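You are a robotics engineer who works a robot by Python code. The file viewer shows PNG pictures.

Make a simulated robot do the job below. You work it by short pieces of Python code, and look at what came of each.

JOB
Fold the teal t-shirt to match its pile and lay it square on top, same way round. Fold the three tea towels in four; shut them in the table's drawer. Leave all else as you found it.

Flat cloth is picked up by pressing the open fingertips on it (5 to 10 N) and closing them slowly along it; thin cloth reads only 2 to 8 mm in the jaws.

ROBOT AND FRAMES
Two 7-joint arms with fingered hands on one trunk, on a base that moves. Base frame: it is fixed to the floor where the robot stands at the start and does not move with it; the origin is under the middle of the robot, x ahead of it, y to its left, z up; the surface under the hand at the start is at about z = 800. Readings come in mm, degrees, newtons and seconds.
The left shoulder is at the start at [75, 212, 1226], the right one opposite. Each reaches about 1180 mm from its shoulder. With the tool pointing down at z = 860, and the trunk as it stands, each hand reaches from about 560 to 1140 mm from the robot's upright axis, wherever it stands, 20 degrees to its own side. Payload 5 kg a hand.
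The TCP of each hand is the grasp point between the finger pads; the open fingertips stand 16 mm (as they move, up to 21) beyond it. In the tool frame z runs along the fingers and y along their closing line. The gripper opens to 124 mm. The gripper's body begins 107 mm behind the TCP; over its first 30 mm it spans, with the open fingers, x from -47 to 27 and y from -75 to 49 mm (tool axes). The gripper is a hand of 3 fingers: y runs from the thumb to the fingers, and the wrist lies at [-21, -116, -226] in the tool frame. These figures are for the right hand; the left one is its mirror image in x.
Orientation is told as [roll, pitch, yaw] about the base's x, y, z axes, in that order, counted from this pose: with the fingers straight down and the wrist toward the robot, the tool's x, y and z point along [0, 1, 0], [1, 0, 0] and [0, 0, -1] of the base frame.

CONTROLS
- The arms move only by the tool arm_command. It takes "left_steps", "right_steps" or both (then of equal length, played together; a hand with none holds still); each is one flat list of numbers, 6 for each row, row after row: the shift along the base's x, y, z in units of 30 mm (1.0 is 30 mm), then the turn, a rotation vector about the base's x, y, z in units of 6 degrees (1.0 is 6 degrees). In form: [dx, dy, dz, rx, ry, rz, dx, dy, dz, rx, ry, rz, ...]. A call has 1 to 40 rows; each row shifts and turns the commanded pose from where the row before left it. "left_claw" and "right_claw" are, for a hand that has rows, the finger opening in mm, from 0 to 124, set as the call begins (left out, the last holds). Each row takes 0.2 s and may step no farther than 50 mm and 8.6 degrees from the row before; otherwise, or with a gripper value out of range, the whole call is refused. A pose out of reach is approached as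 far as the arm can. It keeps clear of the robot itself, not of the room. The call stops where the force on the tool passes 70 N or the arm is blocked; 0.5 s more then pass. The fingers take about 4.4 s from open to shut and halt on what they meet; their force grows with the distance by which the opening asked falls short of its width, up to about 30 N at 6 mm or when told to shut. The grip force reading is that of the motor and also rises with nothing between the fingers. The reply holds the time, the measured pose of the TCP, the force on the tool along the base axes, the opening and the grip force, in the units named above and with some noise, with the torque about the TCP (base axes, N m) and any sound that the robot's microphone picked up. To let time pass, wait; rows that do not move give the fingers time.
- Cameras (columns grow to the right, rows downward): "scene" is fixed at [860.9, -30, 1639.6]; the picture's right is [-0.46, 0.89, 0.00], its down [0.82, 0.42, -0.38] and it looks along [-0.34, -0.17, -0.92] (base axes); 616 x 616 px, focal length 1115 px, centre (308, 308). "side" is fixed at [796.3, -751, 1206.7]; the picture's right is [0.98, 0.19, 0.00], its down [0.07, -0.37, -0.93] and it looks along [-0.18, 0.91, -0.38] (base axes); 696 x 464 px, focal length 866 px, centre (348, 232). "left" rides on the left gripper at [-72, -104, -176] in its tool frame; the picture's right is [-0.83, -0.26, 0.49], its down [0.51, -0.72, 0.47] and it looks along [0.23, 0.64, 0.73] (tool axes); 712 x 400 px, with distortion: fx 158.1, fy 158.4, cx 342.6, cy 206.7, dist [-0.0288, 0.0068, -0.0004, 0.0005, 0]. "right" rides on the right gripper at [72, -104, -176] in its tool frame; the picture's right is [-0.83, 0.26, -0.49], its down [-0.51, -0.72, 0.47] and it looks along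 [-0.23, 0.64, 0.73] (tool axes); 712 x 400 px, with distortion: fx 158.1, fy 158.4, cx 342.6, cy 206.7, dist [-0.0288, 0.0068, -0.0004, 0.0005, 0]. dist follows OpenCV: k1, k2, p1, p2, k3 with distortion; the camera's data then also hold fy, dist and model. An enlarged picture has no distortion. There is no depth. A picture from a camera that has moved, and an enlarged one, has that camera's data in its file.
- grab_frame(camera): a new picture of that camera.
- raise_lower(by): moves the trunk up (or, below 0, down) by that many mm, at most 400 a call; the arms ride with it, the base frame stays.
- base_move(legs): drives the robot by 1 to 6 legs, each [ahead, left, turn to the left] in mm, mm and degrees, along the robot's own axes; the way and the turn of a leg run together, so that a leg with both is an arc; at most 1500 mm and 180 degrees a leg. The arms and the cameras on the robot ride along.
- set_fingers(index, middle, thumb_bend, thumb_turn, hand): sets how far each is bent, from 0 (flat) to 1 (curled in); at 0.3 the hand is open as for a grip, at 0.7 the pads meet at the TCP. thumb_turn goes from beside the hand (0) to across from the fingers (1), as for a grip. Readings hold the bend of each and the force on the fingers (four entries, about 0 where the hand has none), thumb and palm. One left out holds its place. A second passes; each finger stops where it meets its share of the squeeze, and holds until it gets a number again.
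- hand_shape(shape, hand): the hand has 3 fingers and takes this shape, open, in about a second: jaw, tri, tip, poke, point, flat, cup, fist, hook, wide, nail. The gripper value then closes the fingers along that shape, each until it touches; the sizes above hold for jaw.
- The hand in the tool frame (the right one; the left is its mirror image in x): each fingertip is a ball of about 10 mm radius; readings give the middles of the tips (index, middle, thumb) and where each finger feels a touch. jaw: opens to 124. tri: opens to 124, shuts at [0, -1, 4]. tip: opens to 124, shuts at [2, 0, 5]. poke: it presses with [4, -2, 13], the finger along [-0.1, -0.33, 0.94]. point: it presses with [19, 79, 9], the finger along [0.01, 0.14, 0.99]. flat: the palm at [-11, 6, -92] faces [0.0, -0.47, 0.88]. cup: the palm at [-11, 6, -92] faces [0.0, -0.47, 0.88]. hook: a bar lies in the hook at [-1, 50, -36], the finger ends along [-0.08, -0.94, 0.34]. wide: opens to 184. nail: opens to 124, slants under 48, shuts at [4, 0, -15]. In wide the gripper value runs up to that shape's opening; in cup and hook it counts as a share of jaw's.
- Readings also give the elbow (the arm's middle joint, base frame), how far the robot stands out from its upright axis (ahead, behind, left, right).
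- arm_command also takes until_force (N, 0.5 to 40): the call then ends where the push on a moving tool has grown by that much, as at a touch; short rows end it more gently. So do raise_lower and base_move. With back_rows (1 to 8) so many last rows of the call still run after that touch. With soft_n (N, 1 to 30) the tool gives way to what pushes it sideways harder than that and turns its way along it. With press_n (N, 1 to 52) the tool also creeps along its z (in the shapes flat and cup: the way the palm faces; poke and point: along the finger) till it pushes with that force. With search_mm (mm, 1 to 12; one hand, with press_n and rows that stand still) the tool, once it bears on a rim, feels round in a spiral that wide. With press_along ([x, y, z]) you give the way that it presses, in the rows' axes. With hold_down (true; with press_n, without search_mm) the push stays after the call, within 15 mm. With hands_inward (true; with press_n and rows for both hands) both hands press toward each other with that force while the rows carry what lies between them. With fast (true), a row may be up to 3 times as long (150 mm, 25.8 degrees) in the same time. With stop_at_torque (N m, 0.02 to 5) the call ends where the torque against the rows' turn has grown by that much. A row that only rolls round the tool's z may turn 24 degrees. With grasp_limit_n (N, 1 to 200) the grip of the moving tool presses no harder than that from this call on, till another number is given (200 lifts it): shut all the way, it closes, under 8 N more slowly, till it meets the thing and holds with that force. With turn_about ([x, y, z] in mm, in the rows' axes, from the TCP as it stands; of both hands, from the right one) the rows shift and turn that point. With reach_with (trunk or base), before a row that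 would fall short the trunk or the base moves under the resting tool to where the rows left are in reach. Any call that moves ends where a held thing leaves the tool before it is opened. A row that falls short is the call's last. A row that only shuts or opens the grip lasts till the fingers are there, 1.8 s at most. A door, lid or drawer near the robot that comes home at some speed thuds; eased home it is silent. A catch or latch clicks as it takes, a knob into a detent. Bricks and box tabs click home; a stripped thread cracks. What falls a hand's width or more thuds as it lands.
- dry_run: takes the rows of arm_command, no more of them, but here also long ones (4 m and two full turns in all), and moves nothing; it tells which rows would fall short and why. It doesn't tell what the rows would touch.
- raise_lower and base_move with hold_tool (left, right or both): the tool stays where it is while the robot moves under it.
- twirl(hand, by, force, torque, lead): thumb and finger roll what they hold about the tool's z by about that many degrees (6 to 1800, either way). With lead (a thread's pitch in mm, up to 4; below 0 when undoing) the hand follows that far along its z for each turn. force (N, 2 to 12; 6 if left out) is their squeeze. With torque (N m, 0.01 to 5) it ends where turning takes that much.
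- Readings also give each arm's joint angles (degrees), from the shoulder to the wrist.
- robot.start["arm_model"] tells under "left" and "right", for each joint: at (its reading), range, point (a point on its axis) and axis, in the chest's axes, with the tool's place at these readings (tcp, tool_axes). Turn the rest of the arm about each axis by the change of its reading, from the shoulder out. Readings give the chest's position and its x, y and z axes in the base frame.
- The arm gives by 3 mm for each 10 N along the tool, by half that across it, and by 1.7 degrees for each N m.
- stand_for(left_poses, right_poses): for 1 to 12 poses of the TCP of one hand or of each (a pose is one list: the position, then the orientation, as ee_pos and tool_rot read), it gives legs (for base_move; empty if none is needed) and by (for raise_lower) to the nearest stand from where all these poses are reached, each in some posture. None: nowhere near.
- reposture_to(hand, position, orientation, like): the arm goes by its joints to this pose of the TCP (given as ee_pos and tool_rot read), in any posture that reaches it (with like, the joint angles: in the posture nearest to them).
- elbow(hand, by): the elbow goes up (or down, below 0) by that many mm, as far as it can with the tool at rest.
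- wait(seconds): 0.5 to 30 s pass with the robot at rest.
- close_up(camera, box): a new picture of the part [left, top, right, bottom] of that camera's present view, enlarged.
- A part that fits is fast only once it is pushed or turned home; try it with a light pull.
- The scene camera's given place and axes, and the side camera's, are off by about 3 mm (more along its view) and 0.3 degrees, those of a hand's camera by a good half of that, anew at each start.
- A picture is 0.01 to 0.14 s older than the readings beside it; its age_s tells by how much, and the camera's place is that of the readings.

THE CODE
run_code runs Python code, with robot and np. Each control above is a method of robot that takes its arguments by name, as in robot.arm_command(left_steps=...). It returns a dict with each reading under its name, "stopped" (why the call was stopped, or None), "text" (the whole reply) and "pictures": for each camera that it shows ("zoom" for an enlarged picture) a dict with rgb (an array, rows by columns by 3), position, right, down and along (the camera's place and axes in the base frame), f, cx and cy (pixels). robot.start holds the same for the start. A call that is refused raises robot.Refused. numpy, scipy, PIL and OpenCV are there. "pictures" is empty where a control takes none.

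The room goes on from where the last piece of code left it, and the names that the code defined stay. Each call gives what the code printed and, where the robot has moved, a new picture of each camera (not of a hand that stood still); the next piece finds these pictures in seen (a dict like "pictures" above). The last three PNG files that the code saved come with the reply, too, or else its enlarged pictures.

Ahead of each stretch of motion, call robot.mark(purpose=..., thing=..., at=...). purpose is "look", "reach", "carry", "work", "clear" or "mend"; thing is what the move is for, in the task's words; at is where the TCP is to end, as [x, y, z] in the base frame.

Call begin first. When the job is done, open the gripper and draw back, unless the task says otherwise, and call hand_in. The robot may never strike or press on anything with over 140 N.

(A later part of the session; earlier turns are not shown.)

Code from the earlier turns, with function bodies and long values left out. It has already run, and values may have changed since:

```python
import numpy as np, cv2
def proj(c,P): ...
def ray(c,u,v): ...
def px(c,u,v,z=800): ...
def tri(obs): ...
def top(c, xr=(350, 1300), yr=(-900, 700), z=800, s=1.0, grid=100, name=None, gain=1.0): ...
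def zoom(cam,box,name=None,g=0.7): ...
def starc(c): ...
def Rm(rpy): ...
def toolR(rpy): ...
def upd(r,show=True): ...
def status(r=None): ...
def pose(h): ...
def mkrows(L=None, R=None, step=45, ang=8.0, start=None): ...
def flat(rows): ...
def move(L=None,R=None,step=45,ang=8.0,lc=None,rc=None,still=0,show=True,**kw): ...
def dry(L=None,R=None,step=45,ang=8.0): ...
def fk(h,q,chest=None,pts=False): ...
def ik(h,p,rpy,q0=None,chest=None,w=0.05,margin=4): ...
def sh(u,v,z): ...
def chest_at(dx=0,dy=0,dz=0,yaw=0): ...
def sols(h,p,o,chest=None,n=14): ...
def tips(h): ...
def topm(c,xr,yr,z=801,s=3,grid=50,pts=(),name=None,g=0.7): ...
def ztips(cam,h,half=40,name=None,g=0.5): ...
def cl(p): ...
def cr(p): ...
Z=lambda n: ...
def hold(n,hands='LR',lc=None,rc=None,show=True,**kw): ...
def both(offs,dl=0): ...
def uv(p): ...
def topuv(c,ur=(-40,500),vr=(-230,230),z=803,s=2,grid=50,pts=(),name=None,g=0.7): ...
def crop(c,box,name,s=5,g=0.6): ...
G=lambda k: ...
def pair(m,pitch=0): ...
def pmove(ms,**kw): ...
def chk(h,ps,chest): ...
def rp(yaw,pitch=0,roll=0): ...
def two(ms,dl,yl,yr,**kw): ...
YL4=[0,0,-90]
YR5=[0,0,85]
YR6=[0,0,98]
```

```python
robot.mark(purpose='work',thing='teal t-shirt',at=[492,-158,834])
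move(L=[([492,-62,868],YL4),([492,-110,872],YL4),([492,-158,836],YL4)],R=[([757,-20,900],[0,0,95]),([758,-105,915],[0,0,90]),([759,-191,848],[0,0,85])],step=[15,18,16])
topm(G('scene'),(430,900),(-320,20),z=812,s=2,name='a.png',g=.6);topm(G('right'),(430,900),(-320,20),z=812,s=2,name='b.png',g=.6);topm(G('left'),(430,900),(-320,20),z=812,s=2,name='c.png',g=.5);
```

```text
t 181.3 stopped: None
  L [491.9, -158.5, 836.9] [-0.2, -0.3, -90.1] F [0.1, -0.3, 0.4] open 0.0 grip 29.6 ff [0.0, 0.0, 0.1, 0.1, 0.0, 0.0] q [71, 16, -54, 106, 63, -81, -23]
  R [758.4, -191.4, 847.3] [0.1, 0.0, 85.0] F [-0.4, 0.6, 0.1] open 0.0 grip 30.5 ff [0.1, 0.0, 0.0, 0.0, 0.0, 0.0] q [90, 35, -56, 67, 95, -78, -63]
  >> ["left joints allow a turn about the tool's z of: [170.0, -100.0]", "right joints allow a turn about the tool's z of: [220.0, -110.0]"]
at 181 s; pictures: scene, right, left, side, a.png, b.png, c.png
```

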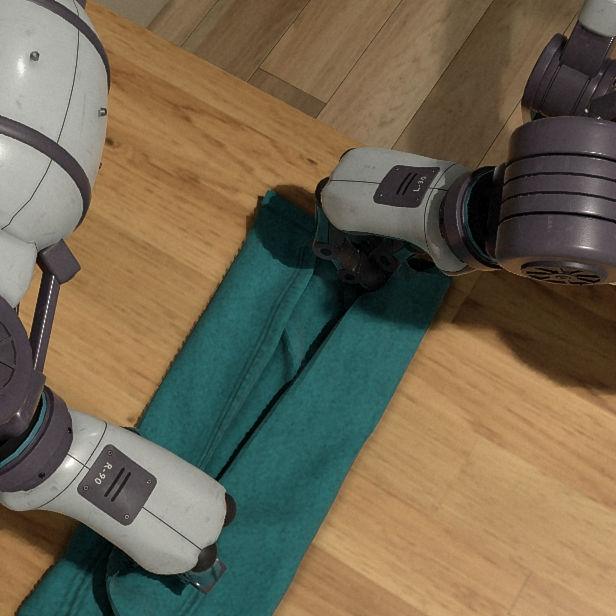

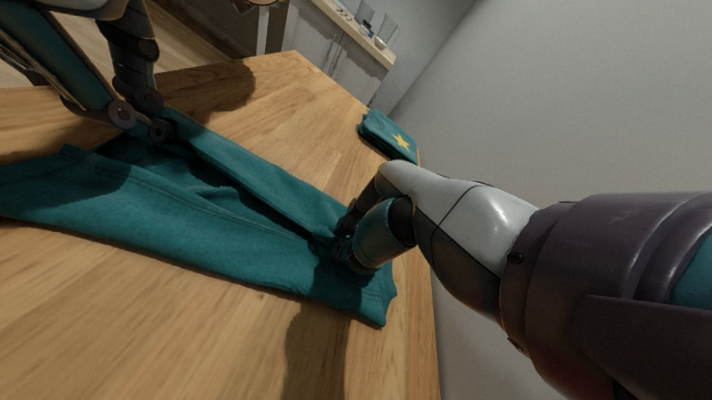

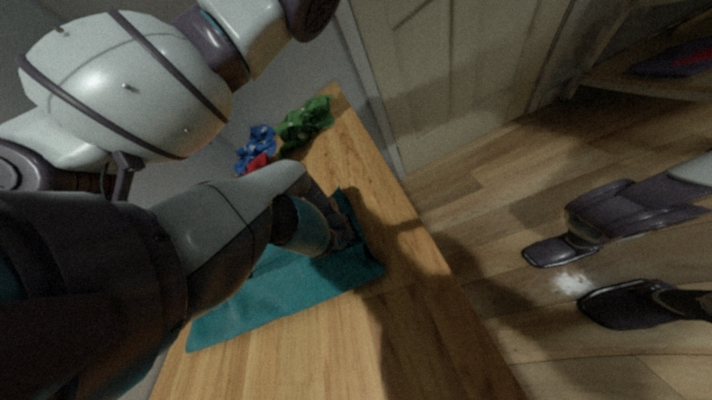

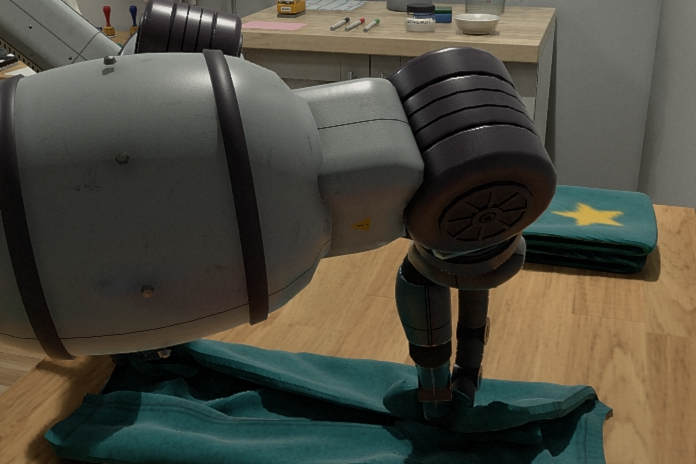

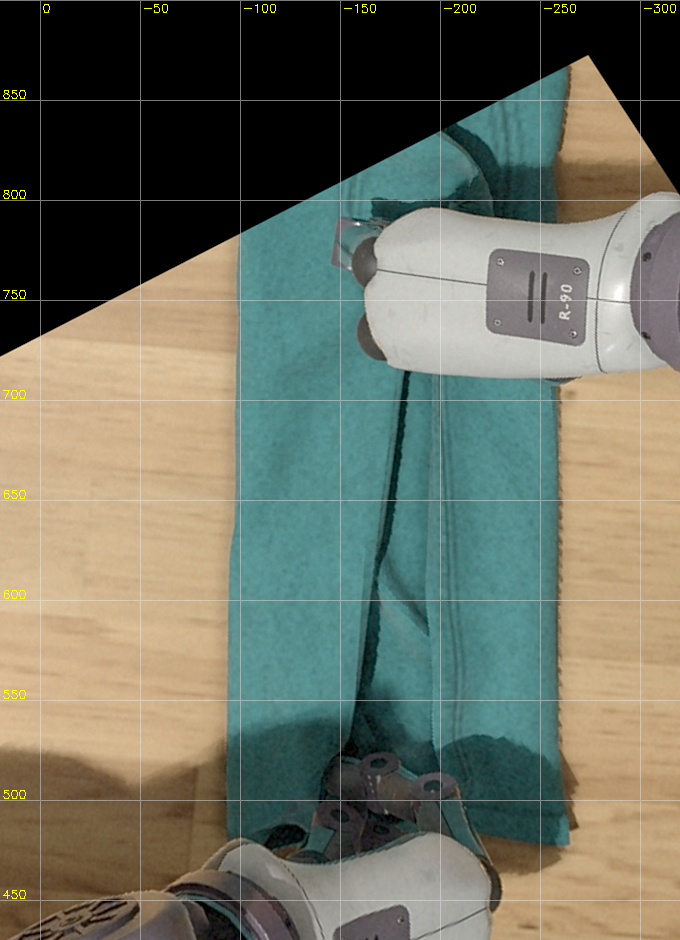

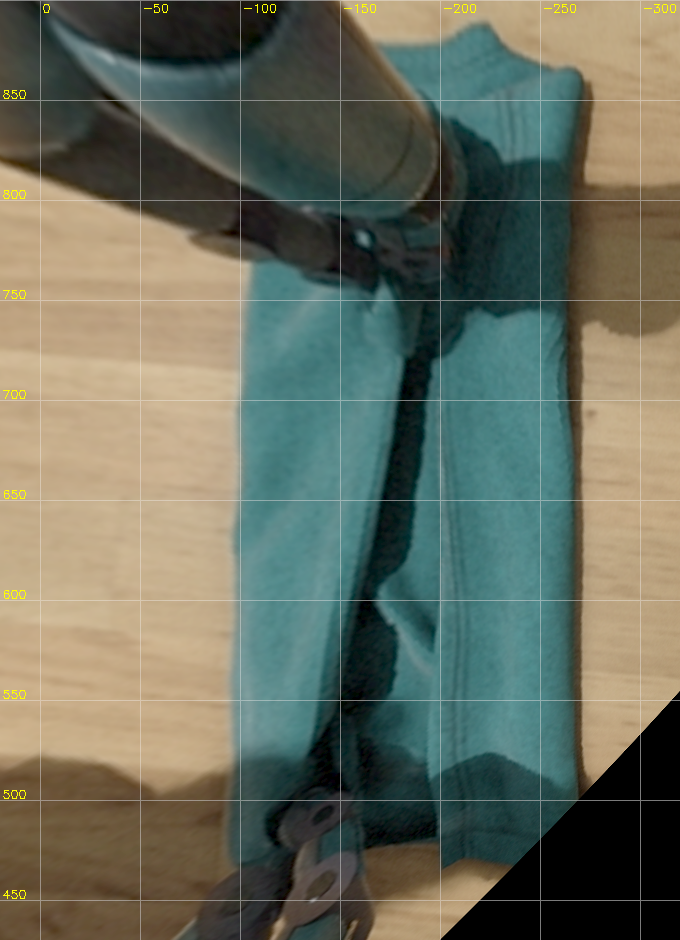

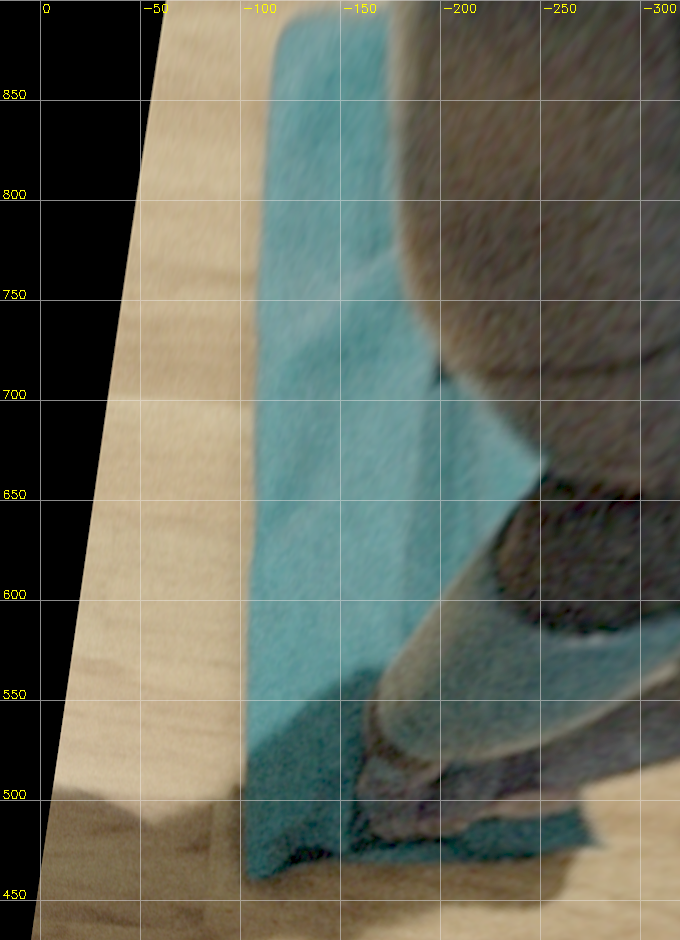

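```python
move(L=[([492,-154,833],YL4)],R=[([759,-174,843],[0,0,85])],step=8,show=False)
robot.mark(purpose='clear',thing='teal t-shirt',at=[492,-166,880])
move(L=[([492,-166,833],YL4)],R=[([759,-186,843],[0,0,85])],step=2.1,lc=36,rc=36,show=False)
robot.mark(purpose='reach',thing='teal t-shirt',at=[850,-125,816])
move(L=[([492,-170,880],YL4),([620,-60,930],[0,0,-60]),([790,-85,915],[0,0,-27])],R=[([759,-190,890],[0,0,85]),([770,-255,925],[0,0,55]),([790,-270,915],[0,0,22])],step=[16,34,34],ang=7)
topm(G('side'),(430,930),(-320,20),z=815,s=2,name='a.png',g=.6);topm(G('right'),(600,930),(-320,20),z=815,s=2.5,name='b.png',g=.6);topm(G('left'),(600,930),(-320,20),z=815,s=2.5,name='c.png',g=.5);
```

```text
>> ["left joints allow a turn about the tool's z of: [170.0, -100.0]", "right joints allow a turn about the tool's z of: [220.0, -110.0]"]
  >> ["left joints allow a turn about the tool's z of: [170.0, -100.0]", "right joints allow a turn about the tool's z of: [220.0, -110.0]"]
t 187.8 stopped: None
  L [790.1, -85.0, 915.3] [-0.4, 0.1, -27.3] F [0.0, -0.1, 0.5] open 36.5 grip 0.0 ff [0.1, 0.0, 0.0, 0.1, 0.0, 0.0] q [84, 9, -44, 80, 34, -79, 17]
  R [789.6, -268.6, 914.9] [0.1, 0.2, 22.1] F [0.0, -0.2, 0.3] open 36.2 grip 0.1 ff [0.0, 0.0, 0.1, 0.0, 0.1, 0.0] q [90, 46, -56, 86, 63, -64, 11]
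  >> ["left joints allow a turn about the tool's z of: [100.0, -80.0]", "right joints allow a turn about the tool's z of: [180.0, -120.0]"]
at 188 s; pictures: scene, right, left, side, a.png, b.png, c.png
```

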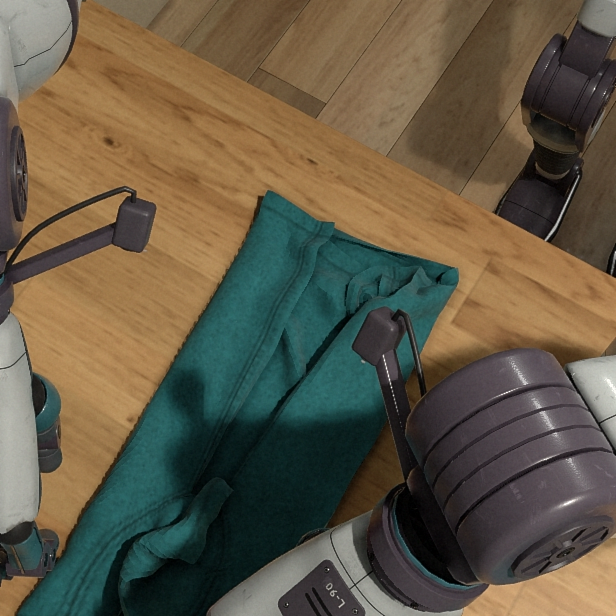

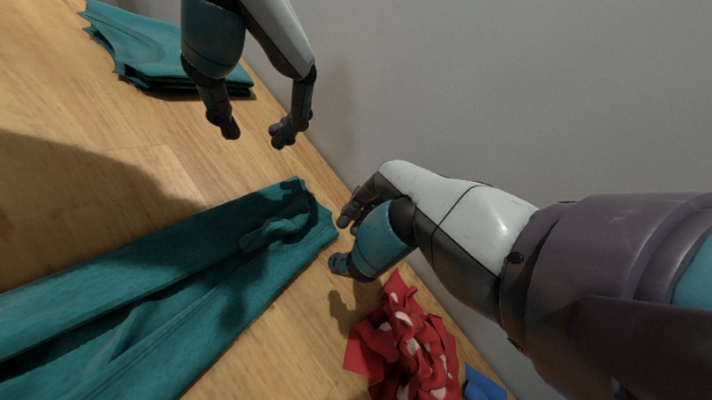

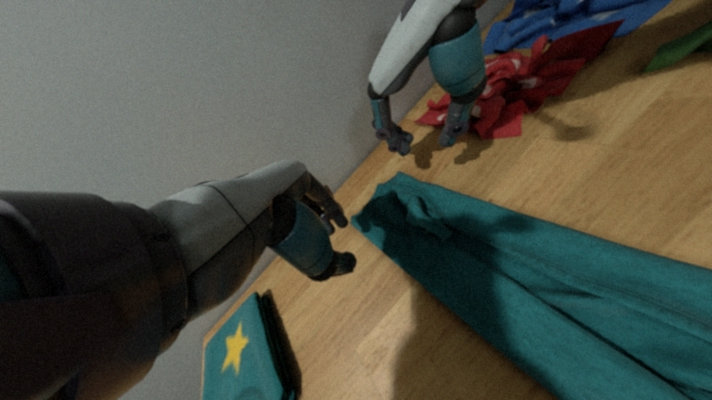

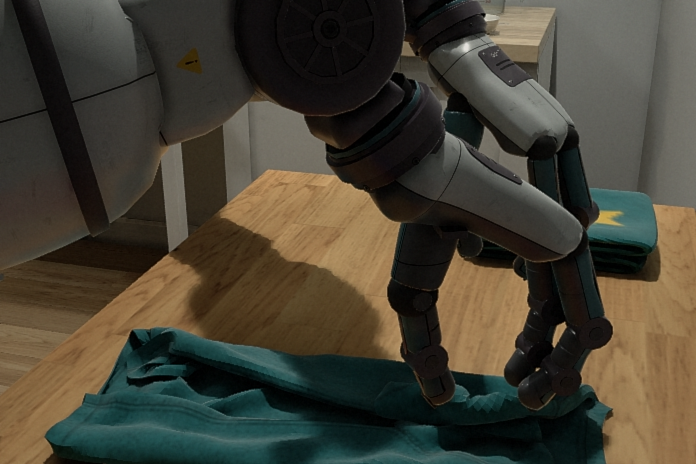

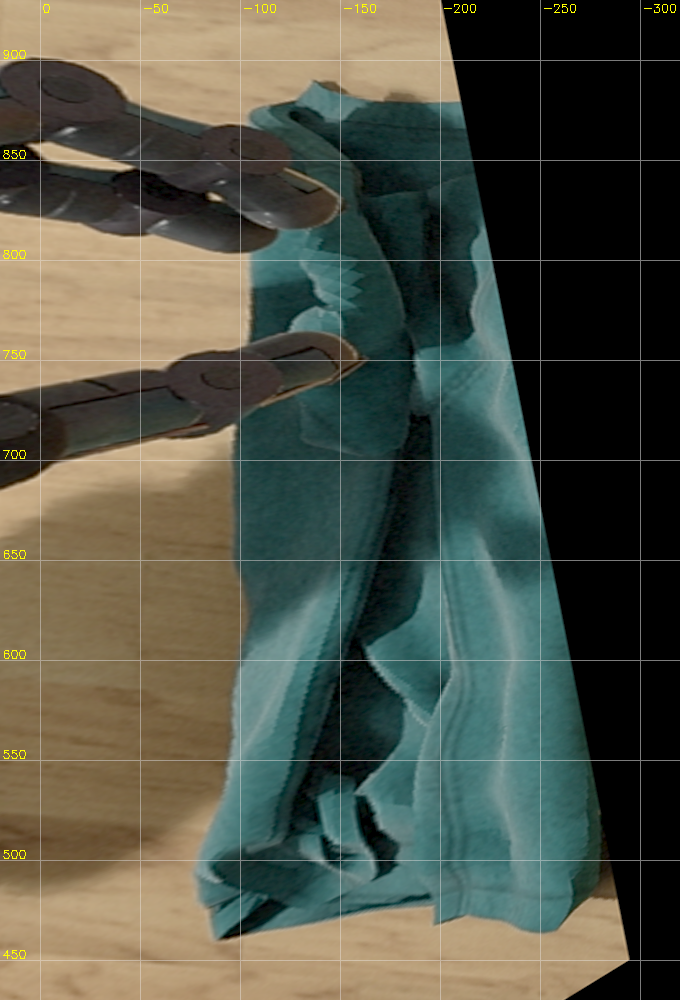

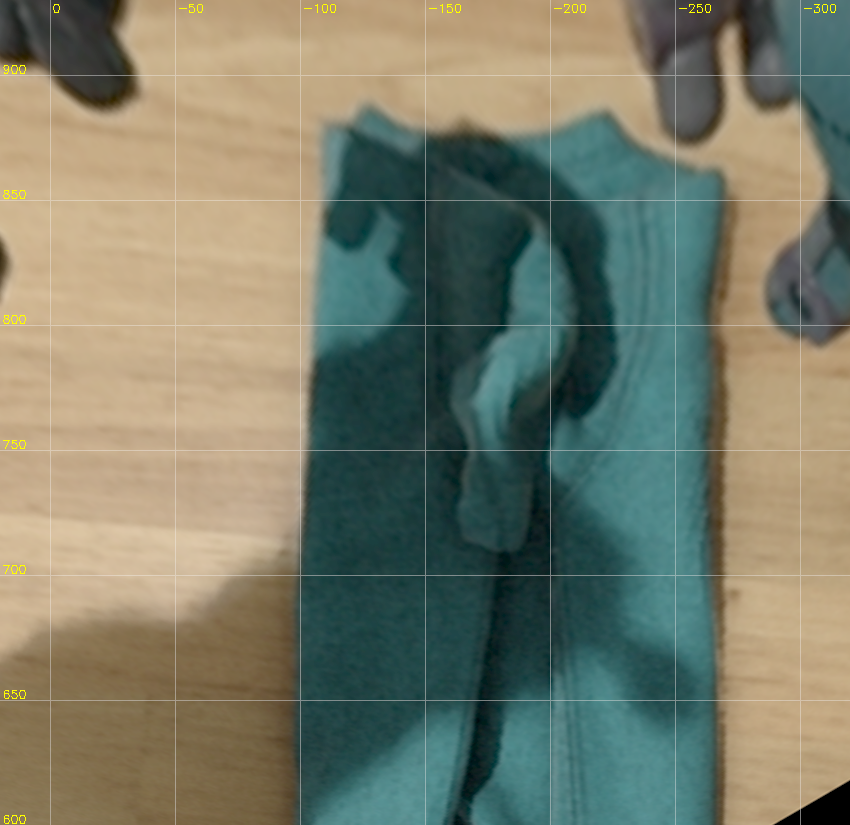

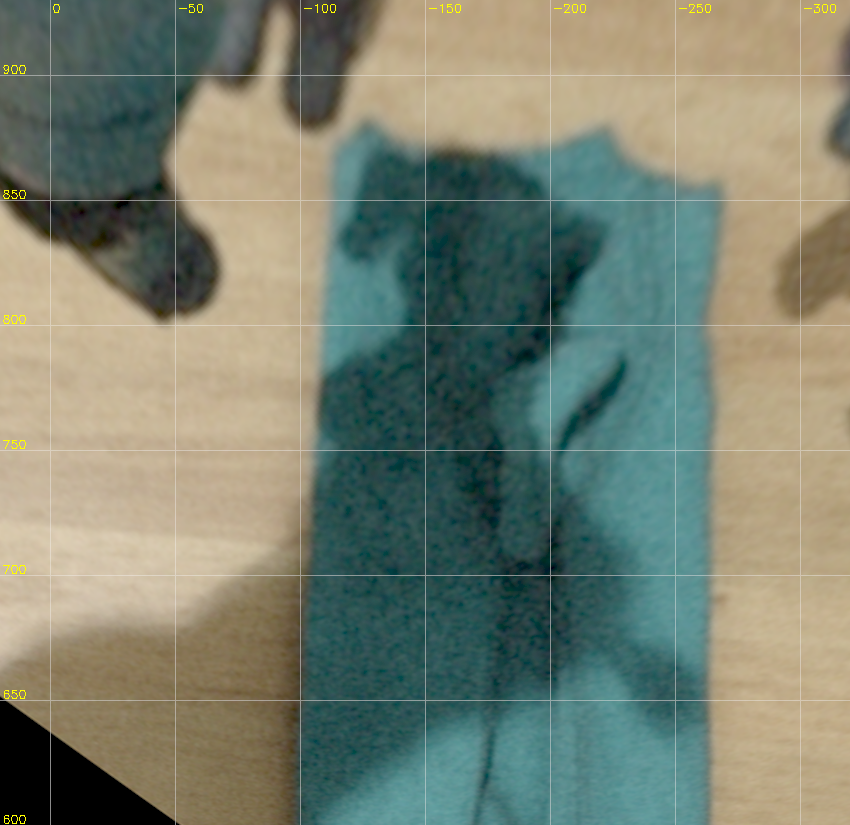

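```python
YL7=[0,0,-26];YR7=[0,0,24]
move(L=[([857,-133,858],YL7),([857,-133,823],YL7)],R=[([848,-244,862],YR7),([848,-244,828],YR7)],step=[28,13],lc=42,rc=42,show=False)
hold(4,press_n=8)
robot.mark(purpose='work',thing='teal t-shirt',at=[494,-133,845])
hold(9,lc=0,rc=0,press_n=8)
dl=(pose('left')[0]-pose('right')[0])/2; print(dl)
two([[842,-189,850],[800,-188,905],[700,-186,968]],dl,-26,24,step=[12,20,22])
zoom('side',[250,130,650,464],'a.png',0.5)
```

```text
>> ["left joints allow a turn about the tool's z of: [50.0, -80.0]", "right joints allow a turn about the tool's z of: [50.0, -70.0]"]
t 191.1 stopped: None
  L [856.5, -133.5, 814.9] [0.2, 0.0, -25.7] F [0.5, 0.3, 6.8] open 42.9 grip 0.0 ff [0.1, 0.0, 0.0, 0.1, 0.1, 0.0] q [86, 0, -47, 56, 31, -64, 14]
  R [847.8, -244.1, 822.3] [-0.1, 0.1, 23.9] F [0.3, -0.9, 6.2] open 41.3 grip 0.0 ff [0.0, 0.0, 0.0, 0.1, 0.0, 0.1] q [88, 37, -58, 70, 62, -56, 2]
t 195.3 stopped: None
  L [855.9, -133.8, 814.5] [0.2, -0.2, -25.7] F [-0.9, -0.8, 9.0] open 0.0 grip 30.1 ff [0.1, 0.0, 0.0, 0.0, 0.0, 0.0] q [86, 0, -47, 56, 31, -64, 14]
  R [846.9, -243.5, 822.3] [-0.1, -0.1, 23.9] F [-0.3, 0.5, 7.5] open 0.0 grip 29.5 ff [0.0, 0.1, 0.0, 0.0, 0.1, 0.0] q [88, 37, -58, 70, 62, -56, 2]
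[ 4.5  54.85 -3.9 ]
t 198.5 stopped: None
  L [705.7, -130.6, 957.9] [-0.2, 0.0, -26.0] F [-0.2, -1.2, 0.3] open 0.0 grip 30.1 ff [0.1, 0.0, 0.1, 0.0, 0.0, 0.1] q [82, 8, -46, 93, 31, -90, 27]
  R [697.4, -241.7, 966.1] [-0.1, -0.1, 23.9] F [0.2, 0.7, -0.2] open 0.0 grip 29.9 ff [0.0, 0.0, 0.1, 0.1, 0.1, 0.0] q [88, 53, -54, 104, 63, -69, 20]
  >> ["left joints allow a turn about the tool's z of: [180.0, -50.0]", "right joints allow a turn about the tool's z of: [50.0, -180.0]"]
at 199 s; pictures: scene, right, left, side, a.png
```

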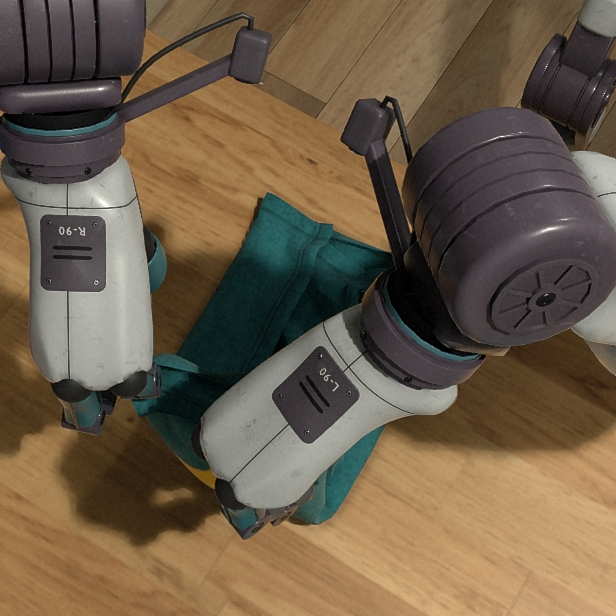

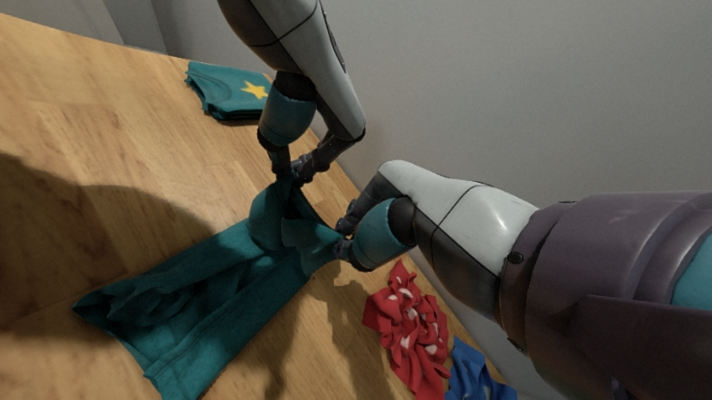

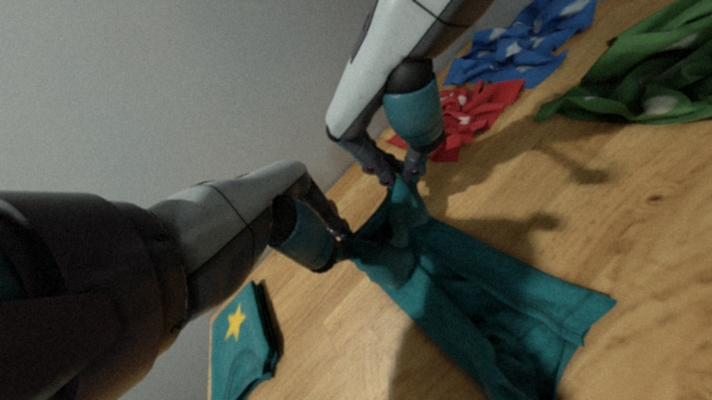

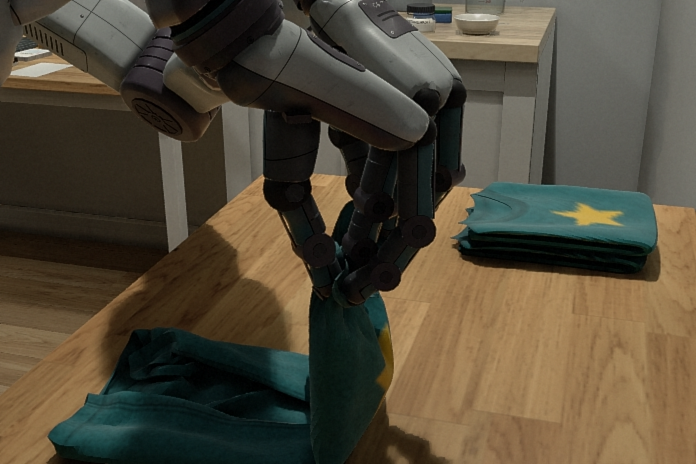

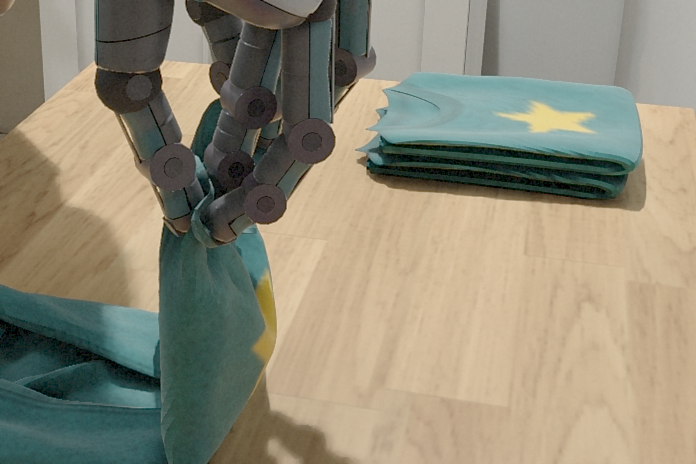

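```python
two([[610,-183,945],[535,-181,885],[497,-181,852]],dl,-26,24,step=[22,18,12])
zoom('side',[0,250,400,464],'a.png',0.5); zoom('right',[200,130,420,330],'b.png',0.5); zoom('left',[300,130,520,330],'c.png',0.45)
```

```text
t 202.9 stopped: None
  L [501.1, -127.1, 848.9] [0.1, 0.0, -26.0] F [0.2, -0.7, 1.0] open 0.0 grip 29.9 ff [0.0, 0.1, 0.0, 0.0, 0.0, 0.1] q [67, 17, -58, 120, 21, -94, 43]
  R [492.0, -236.1, 856.9] [-0.1, -0.1, 23.9] F [0.3, 0.2, 0.1] open 0.0 grip 29.7 ff [0.0, 0.0, 0.1, 0.1, 0.1, 0.0] q [69, 70, -57, 132, 48, -59, 39]
  >> ["left joints allow a turn about the tool's z of: [230.0, -30.0]", "right joints allow a turn about the tool's z of: [50.0, -220.0]"]
at 203 s; pictures: scene, right, left, side, a.png, b.png, c.png
```

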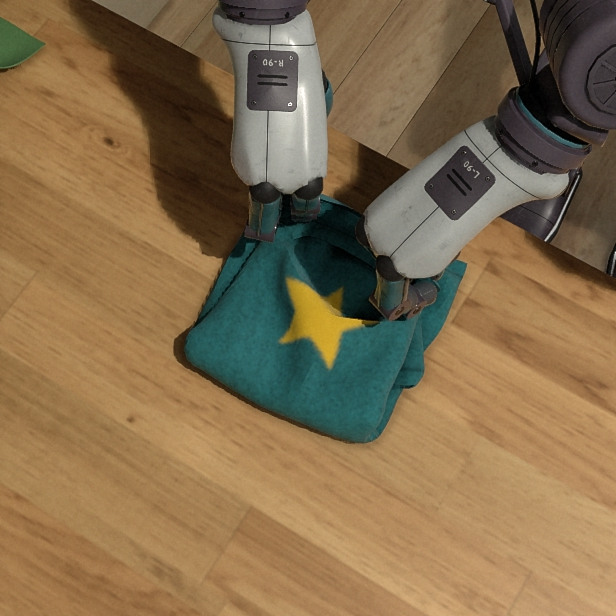

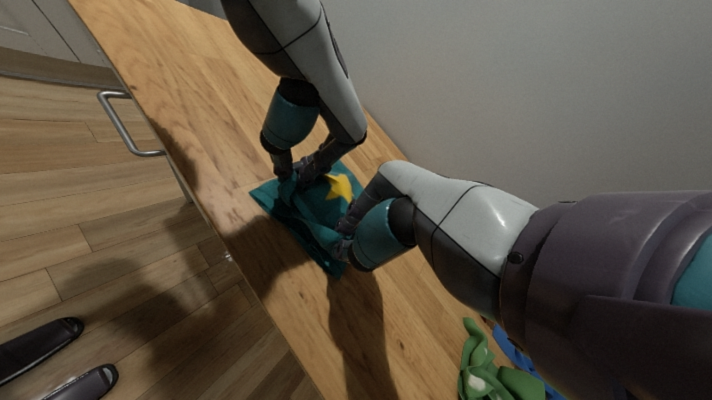

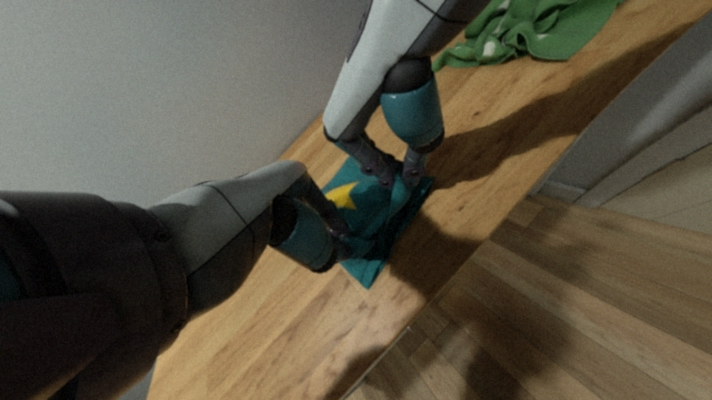

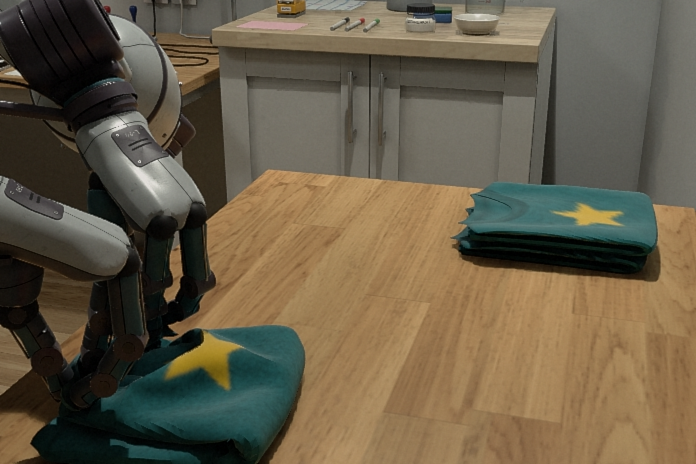

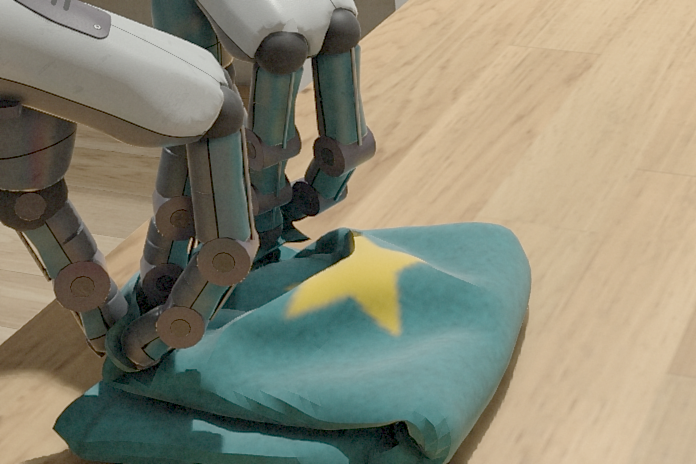

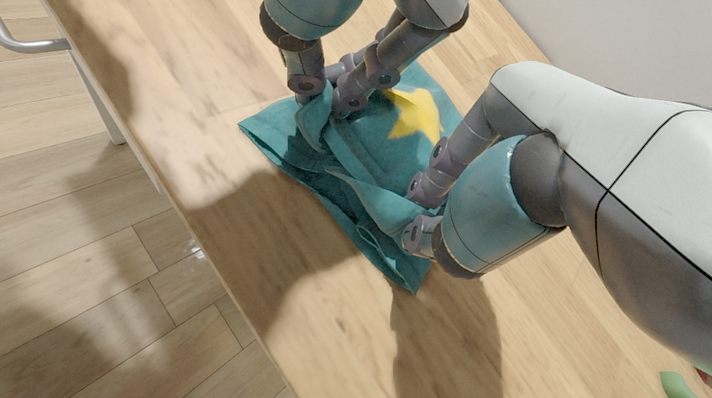

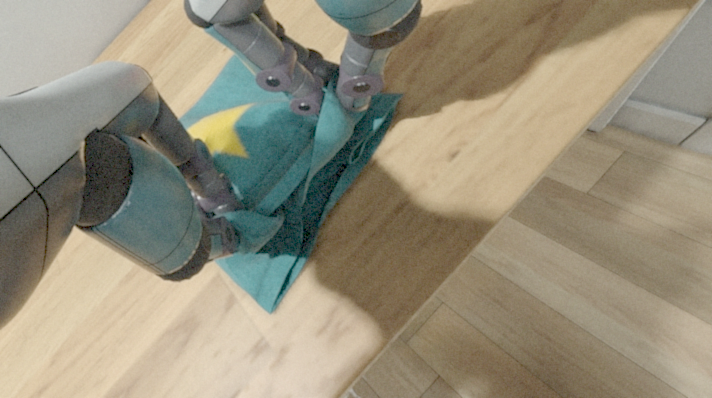

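```python
topm(G('scene'),(420,720),(-320,-40),z=820,s=3,name='a.png',g=.55,pts=list(tips('left'))+list(tips('right'))); zoom('scene',[170,180,480,490],'b.png',0.45)
c=G('scene'); s=G('side')
print('star tip',tri([(c,331,367),(s,244,347)]),'right pt',tri([(c,281,342),(s,229,388)]))
```

```text
star tip (array([ 595.4, -143.8,  839.7]), [7.5, 7.5]) right pt (array([ 593.9, -188.8,  828.4]), [4.8, 4.8])
at 203 s; pictures: a.png, b.png
```

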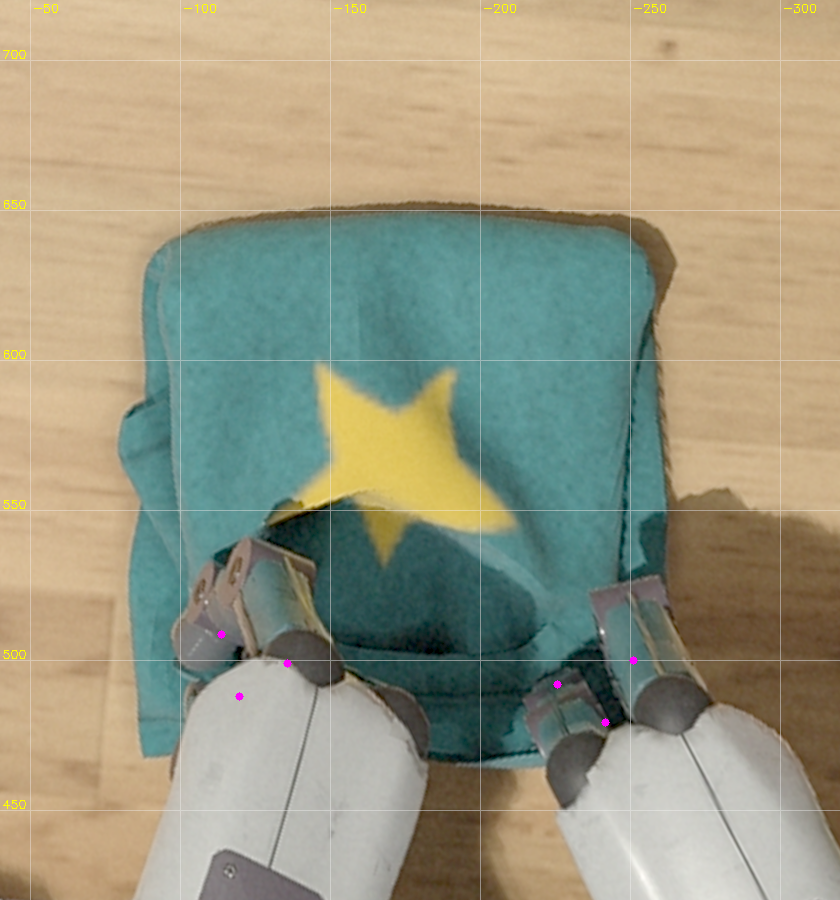

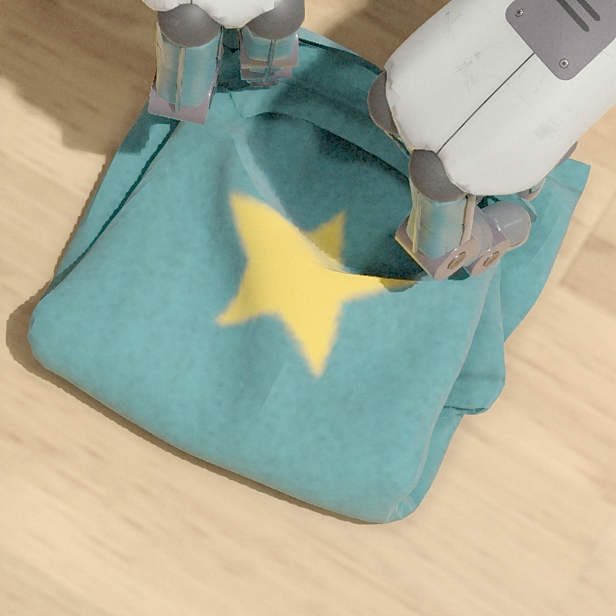

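```python
topm(G('right'),(400,600),(-300,-50),z=804,s=3.5,name='a.png',g=.5,pts=tips('right'));topm(G('left'),(400,600),(-300,-50),z=804,s=3.5,name='b.png',g=.45,pts=tips('left'));
```

```text
at 203 s; pictures: a.png, b.png
```

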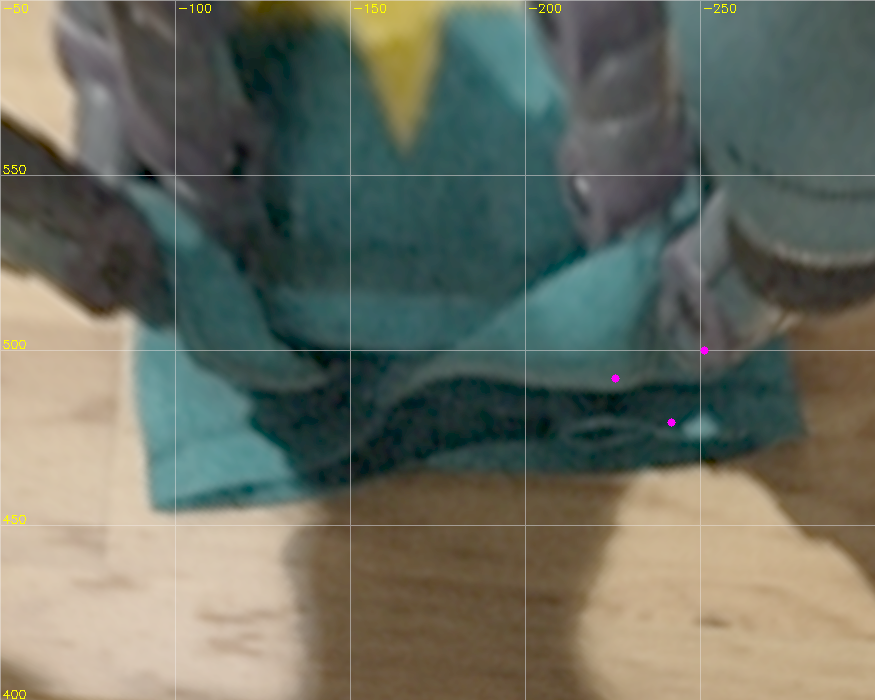

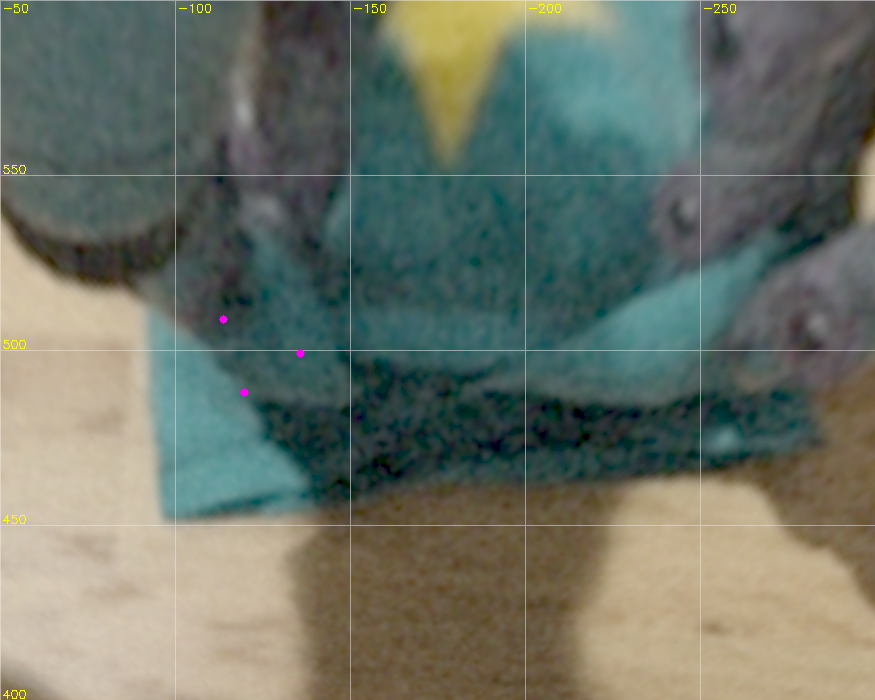

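```python
robot.mark(purpose='reach',thing='teal t-shirt',at=[468,-126,818])
RL7=rp(-24,-5); RR7=rp(24,-5)
move(L=[([468,-126,846],RL7)],R=[([481,-239,853],RR7)],step=4,lc=46,rc=46)
topm(G('right'),(400,660),(-300,-50),z=815,s=3,name='a.png',g=.5,pts=tips('right'));topm(G('left'),(400,660),(-300,-50),z=815,s=3,name='b.png',g=.45,pts=tips('left')); zoom('side',[0,280,330,464],'c.png',0.5);
```

```text
t 205.2 stopped: None
  L [467.7, -125.8, 845.8] [2.0, -4.5, -24.1] F [0.0, -0.3, 0.2] open 46.4 grip 0.1 ff [0.0, 0.1, 0.0, 0.0, 0.1, 0.1] q [65, 18, -62, 126, 12, -95, 47]
  R [480.6, -239.0, 853.5] [-2.0, -4.3, 24.5] F [0.0, -0.3, 0.0] open 47.0 grip 0.1 ff [0.1, 0.0, 0.0, 0.0, 0.1, 0.0] q [66, 73, -56, 135, 40, -55, 42]
  >> ["left joints allow a turn about the tool's z of: [240.0, -30.0]", "right joints allow a turn about the tool's z of: [70.0, -220.0]"]
at 205 s; pictures: scene, right, left, side, a.png, b.png, c.png
```

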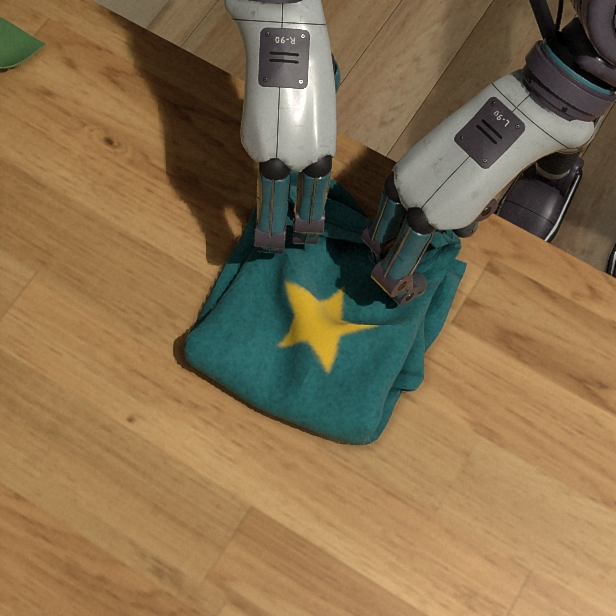

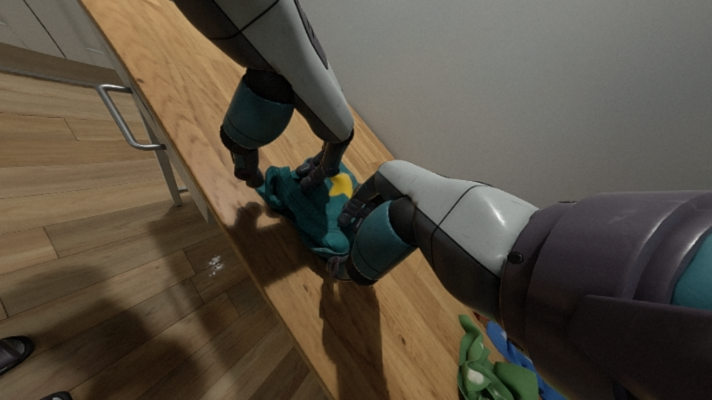

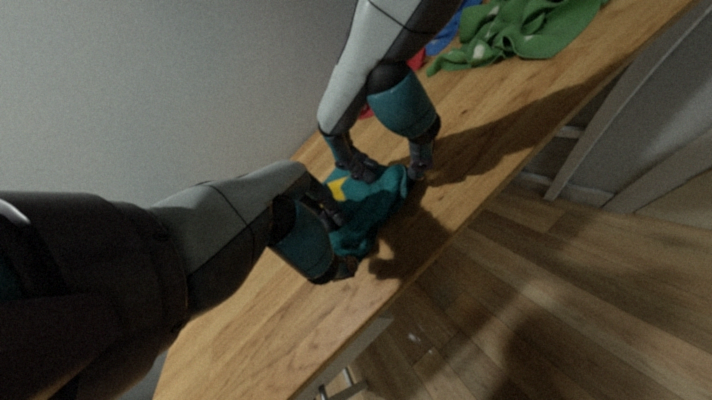

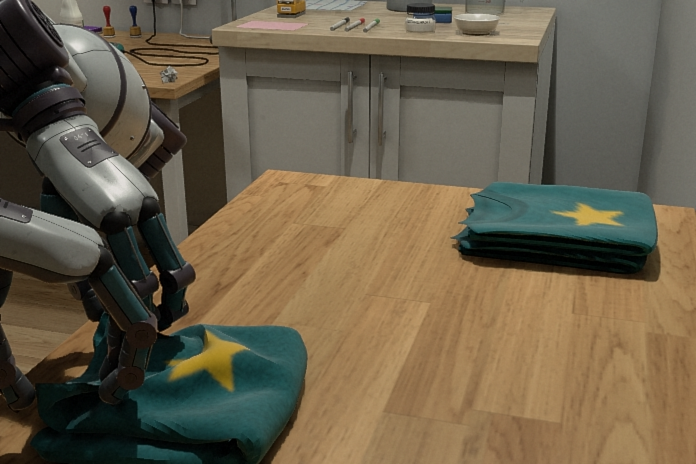

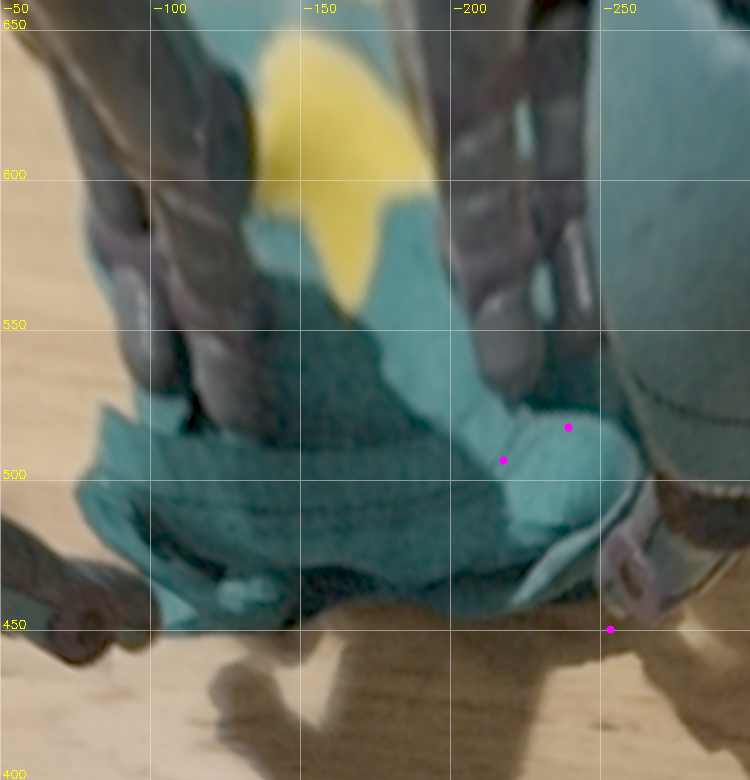

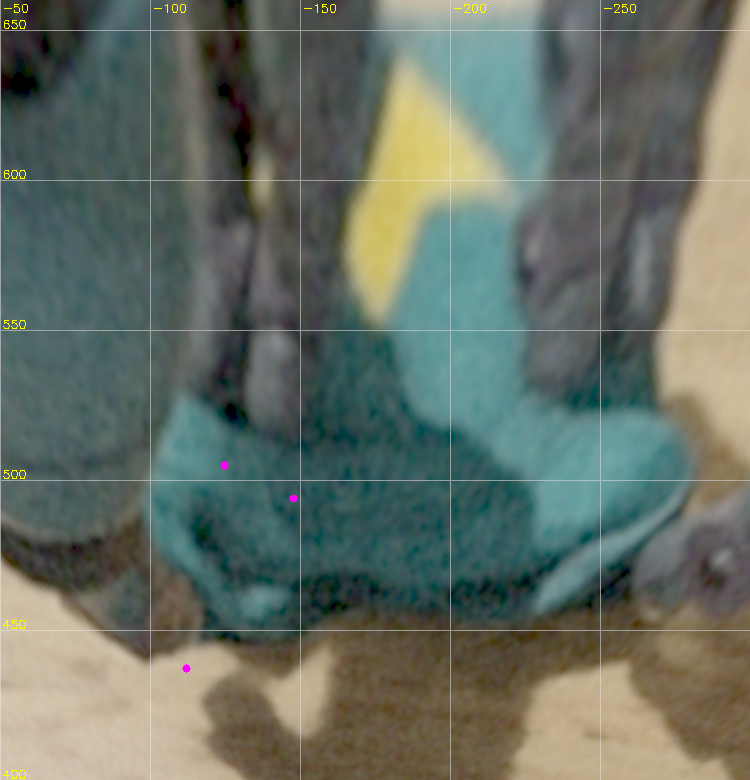

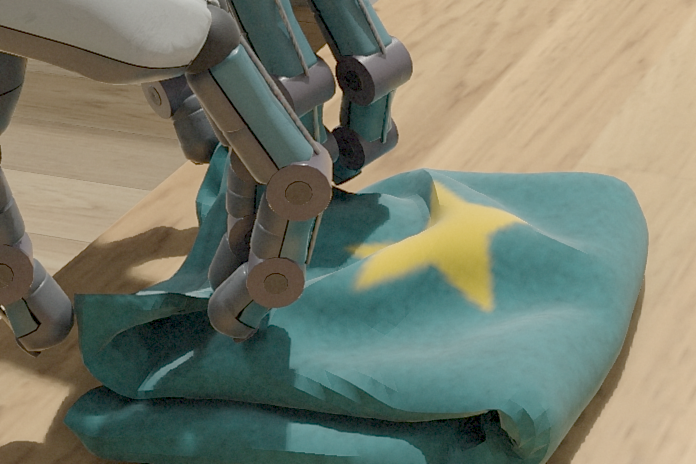

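```python
move(L=[([468,-126,823],RL7)],R=[([481,-239,829],RR7)],step=12,show=False)
hold(4,press_n=9)
n=9
def crow(yaw): 
    d=Rm([0,0,yaw]).apply([24,0,0]); return [np.r_[d/n/30,0,-6/n/6,0]]*n+[np.zeros(6)]*2
robot.mark(purpose='carry',thing='teal t-shirt',at=[760,290,865])
r=upd(robot.arm_command(left_steps=flat(crow(-15)),right_steps=flat(crow(15)),left_claw=0,right_claw=0,press_n=9))
dl=(pose('left')[0]-pose('right')[0])/2; m0=(pose('left')[0]+pose('right')[0])/2; print(dl,m0)
two([list(m0+[4,0,25])+[-11],list(m0+[45,0,95])+[-11]],dl,-24,24,step=[9,16])
zoom('side',[0,200,400,464],'c.png',0.5); zoom('right',[200,130,420,330],'a.png',0.5); zoom('left',[300,130,520,330],'b.png',0.45)
```

```text
>> ["left joints allow a turn about the tool's z of: [240.0, -50.0]", "right joints allow a turn about the tool's z of: [70.0, -220.0]"]
t 207.6 stopped: None
  L [468.0, -127.1, 821.6] [1.9, -5.0, -24.2] F [0.0, -1.3, 7.0] open 46.7 grip 0.1 ff [0.0, 0.0, 0.0, 0.0, 0.0, 0.0] q [63, 19, -63, 124, 10, -92, 47]
  R [481.3, -238.5, 822.8] [-2.0, -5.2, 24.1] F [-0.4, 0.3, 6.2] open 46.4 grip 0.0 ff [0.1, 0.0, 0.0, 0.0, 0.0, 0.0] q [62, 72, -57, 133, 35, -52, 44]
t 210.4 stopped: None
  L [490.8, -132.7, 821.9] [4.5, -10.2, -24.5] F [-0.4, -0.4, 8.3] open 0.0 grip 29.7 ff [0.1, 0.0, 0.0, 0.0, 0.0, 0.0] q [64, 19, -64, 123, 4, -89, 47]
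  R [504.6, -231.2, 823.9] [-4.4, -10.4, 24.4] F [-0.9, 1.3, 6.9] open 3.8 grip 29.6 ff [0.0, 0.0, 0.0, 0.0, 0.0, 0.1] q [61, 70, -56, 132, 27, -51, 46]
[-6.9  49.25 -1.  ] [ 497.7  -181.95  822.9 ]
t 212.7 stopped: None
  L [536.7, -133.3, 914.5] [4.6, -10.0, -24.5] F [-0.2, -0.8, 0.4] open 0.0 grip 30.2 ff [0.1, 0.1, 0.1, 0.1, 0.1, 0.0] q [71, 15, -58, 122, 13, -95, 42]
  R [550.1, -232.4, 914.9] [-4.4, -10.1, 24.3] F [-0.2, 0.3, -0.3] open 0.0 grip 30.2 ff [0.1, 0.0, 0.0, 0.0, 0.0, 0.1] q [71, 68, -52, 131, 42, -58, 39]
  >> ["left joints allow a turn about the tool's z of: [230.0, -30.0]", "right joints allow a turn about the tool's z of: [40.0, -220.0]"]
at 213 s; pictures: scene, right, left, side, c.png, a.png, b.png
```

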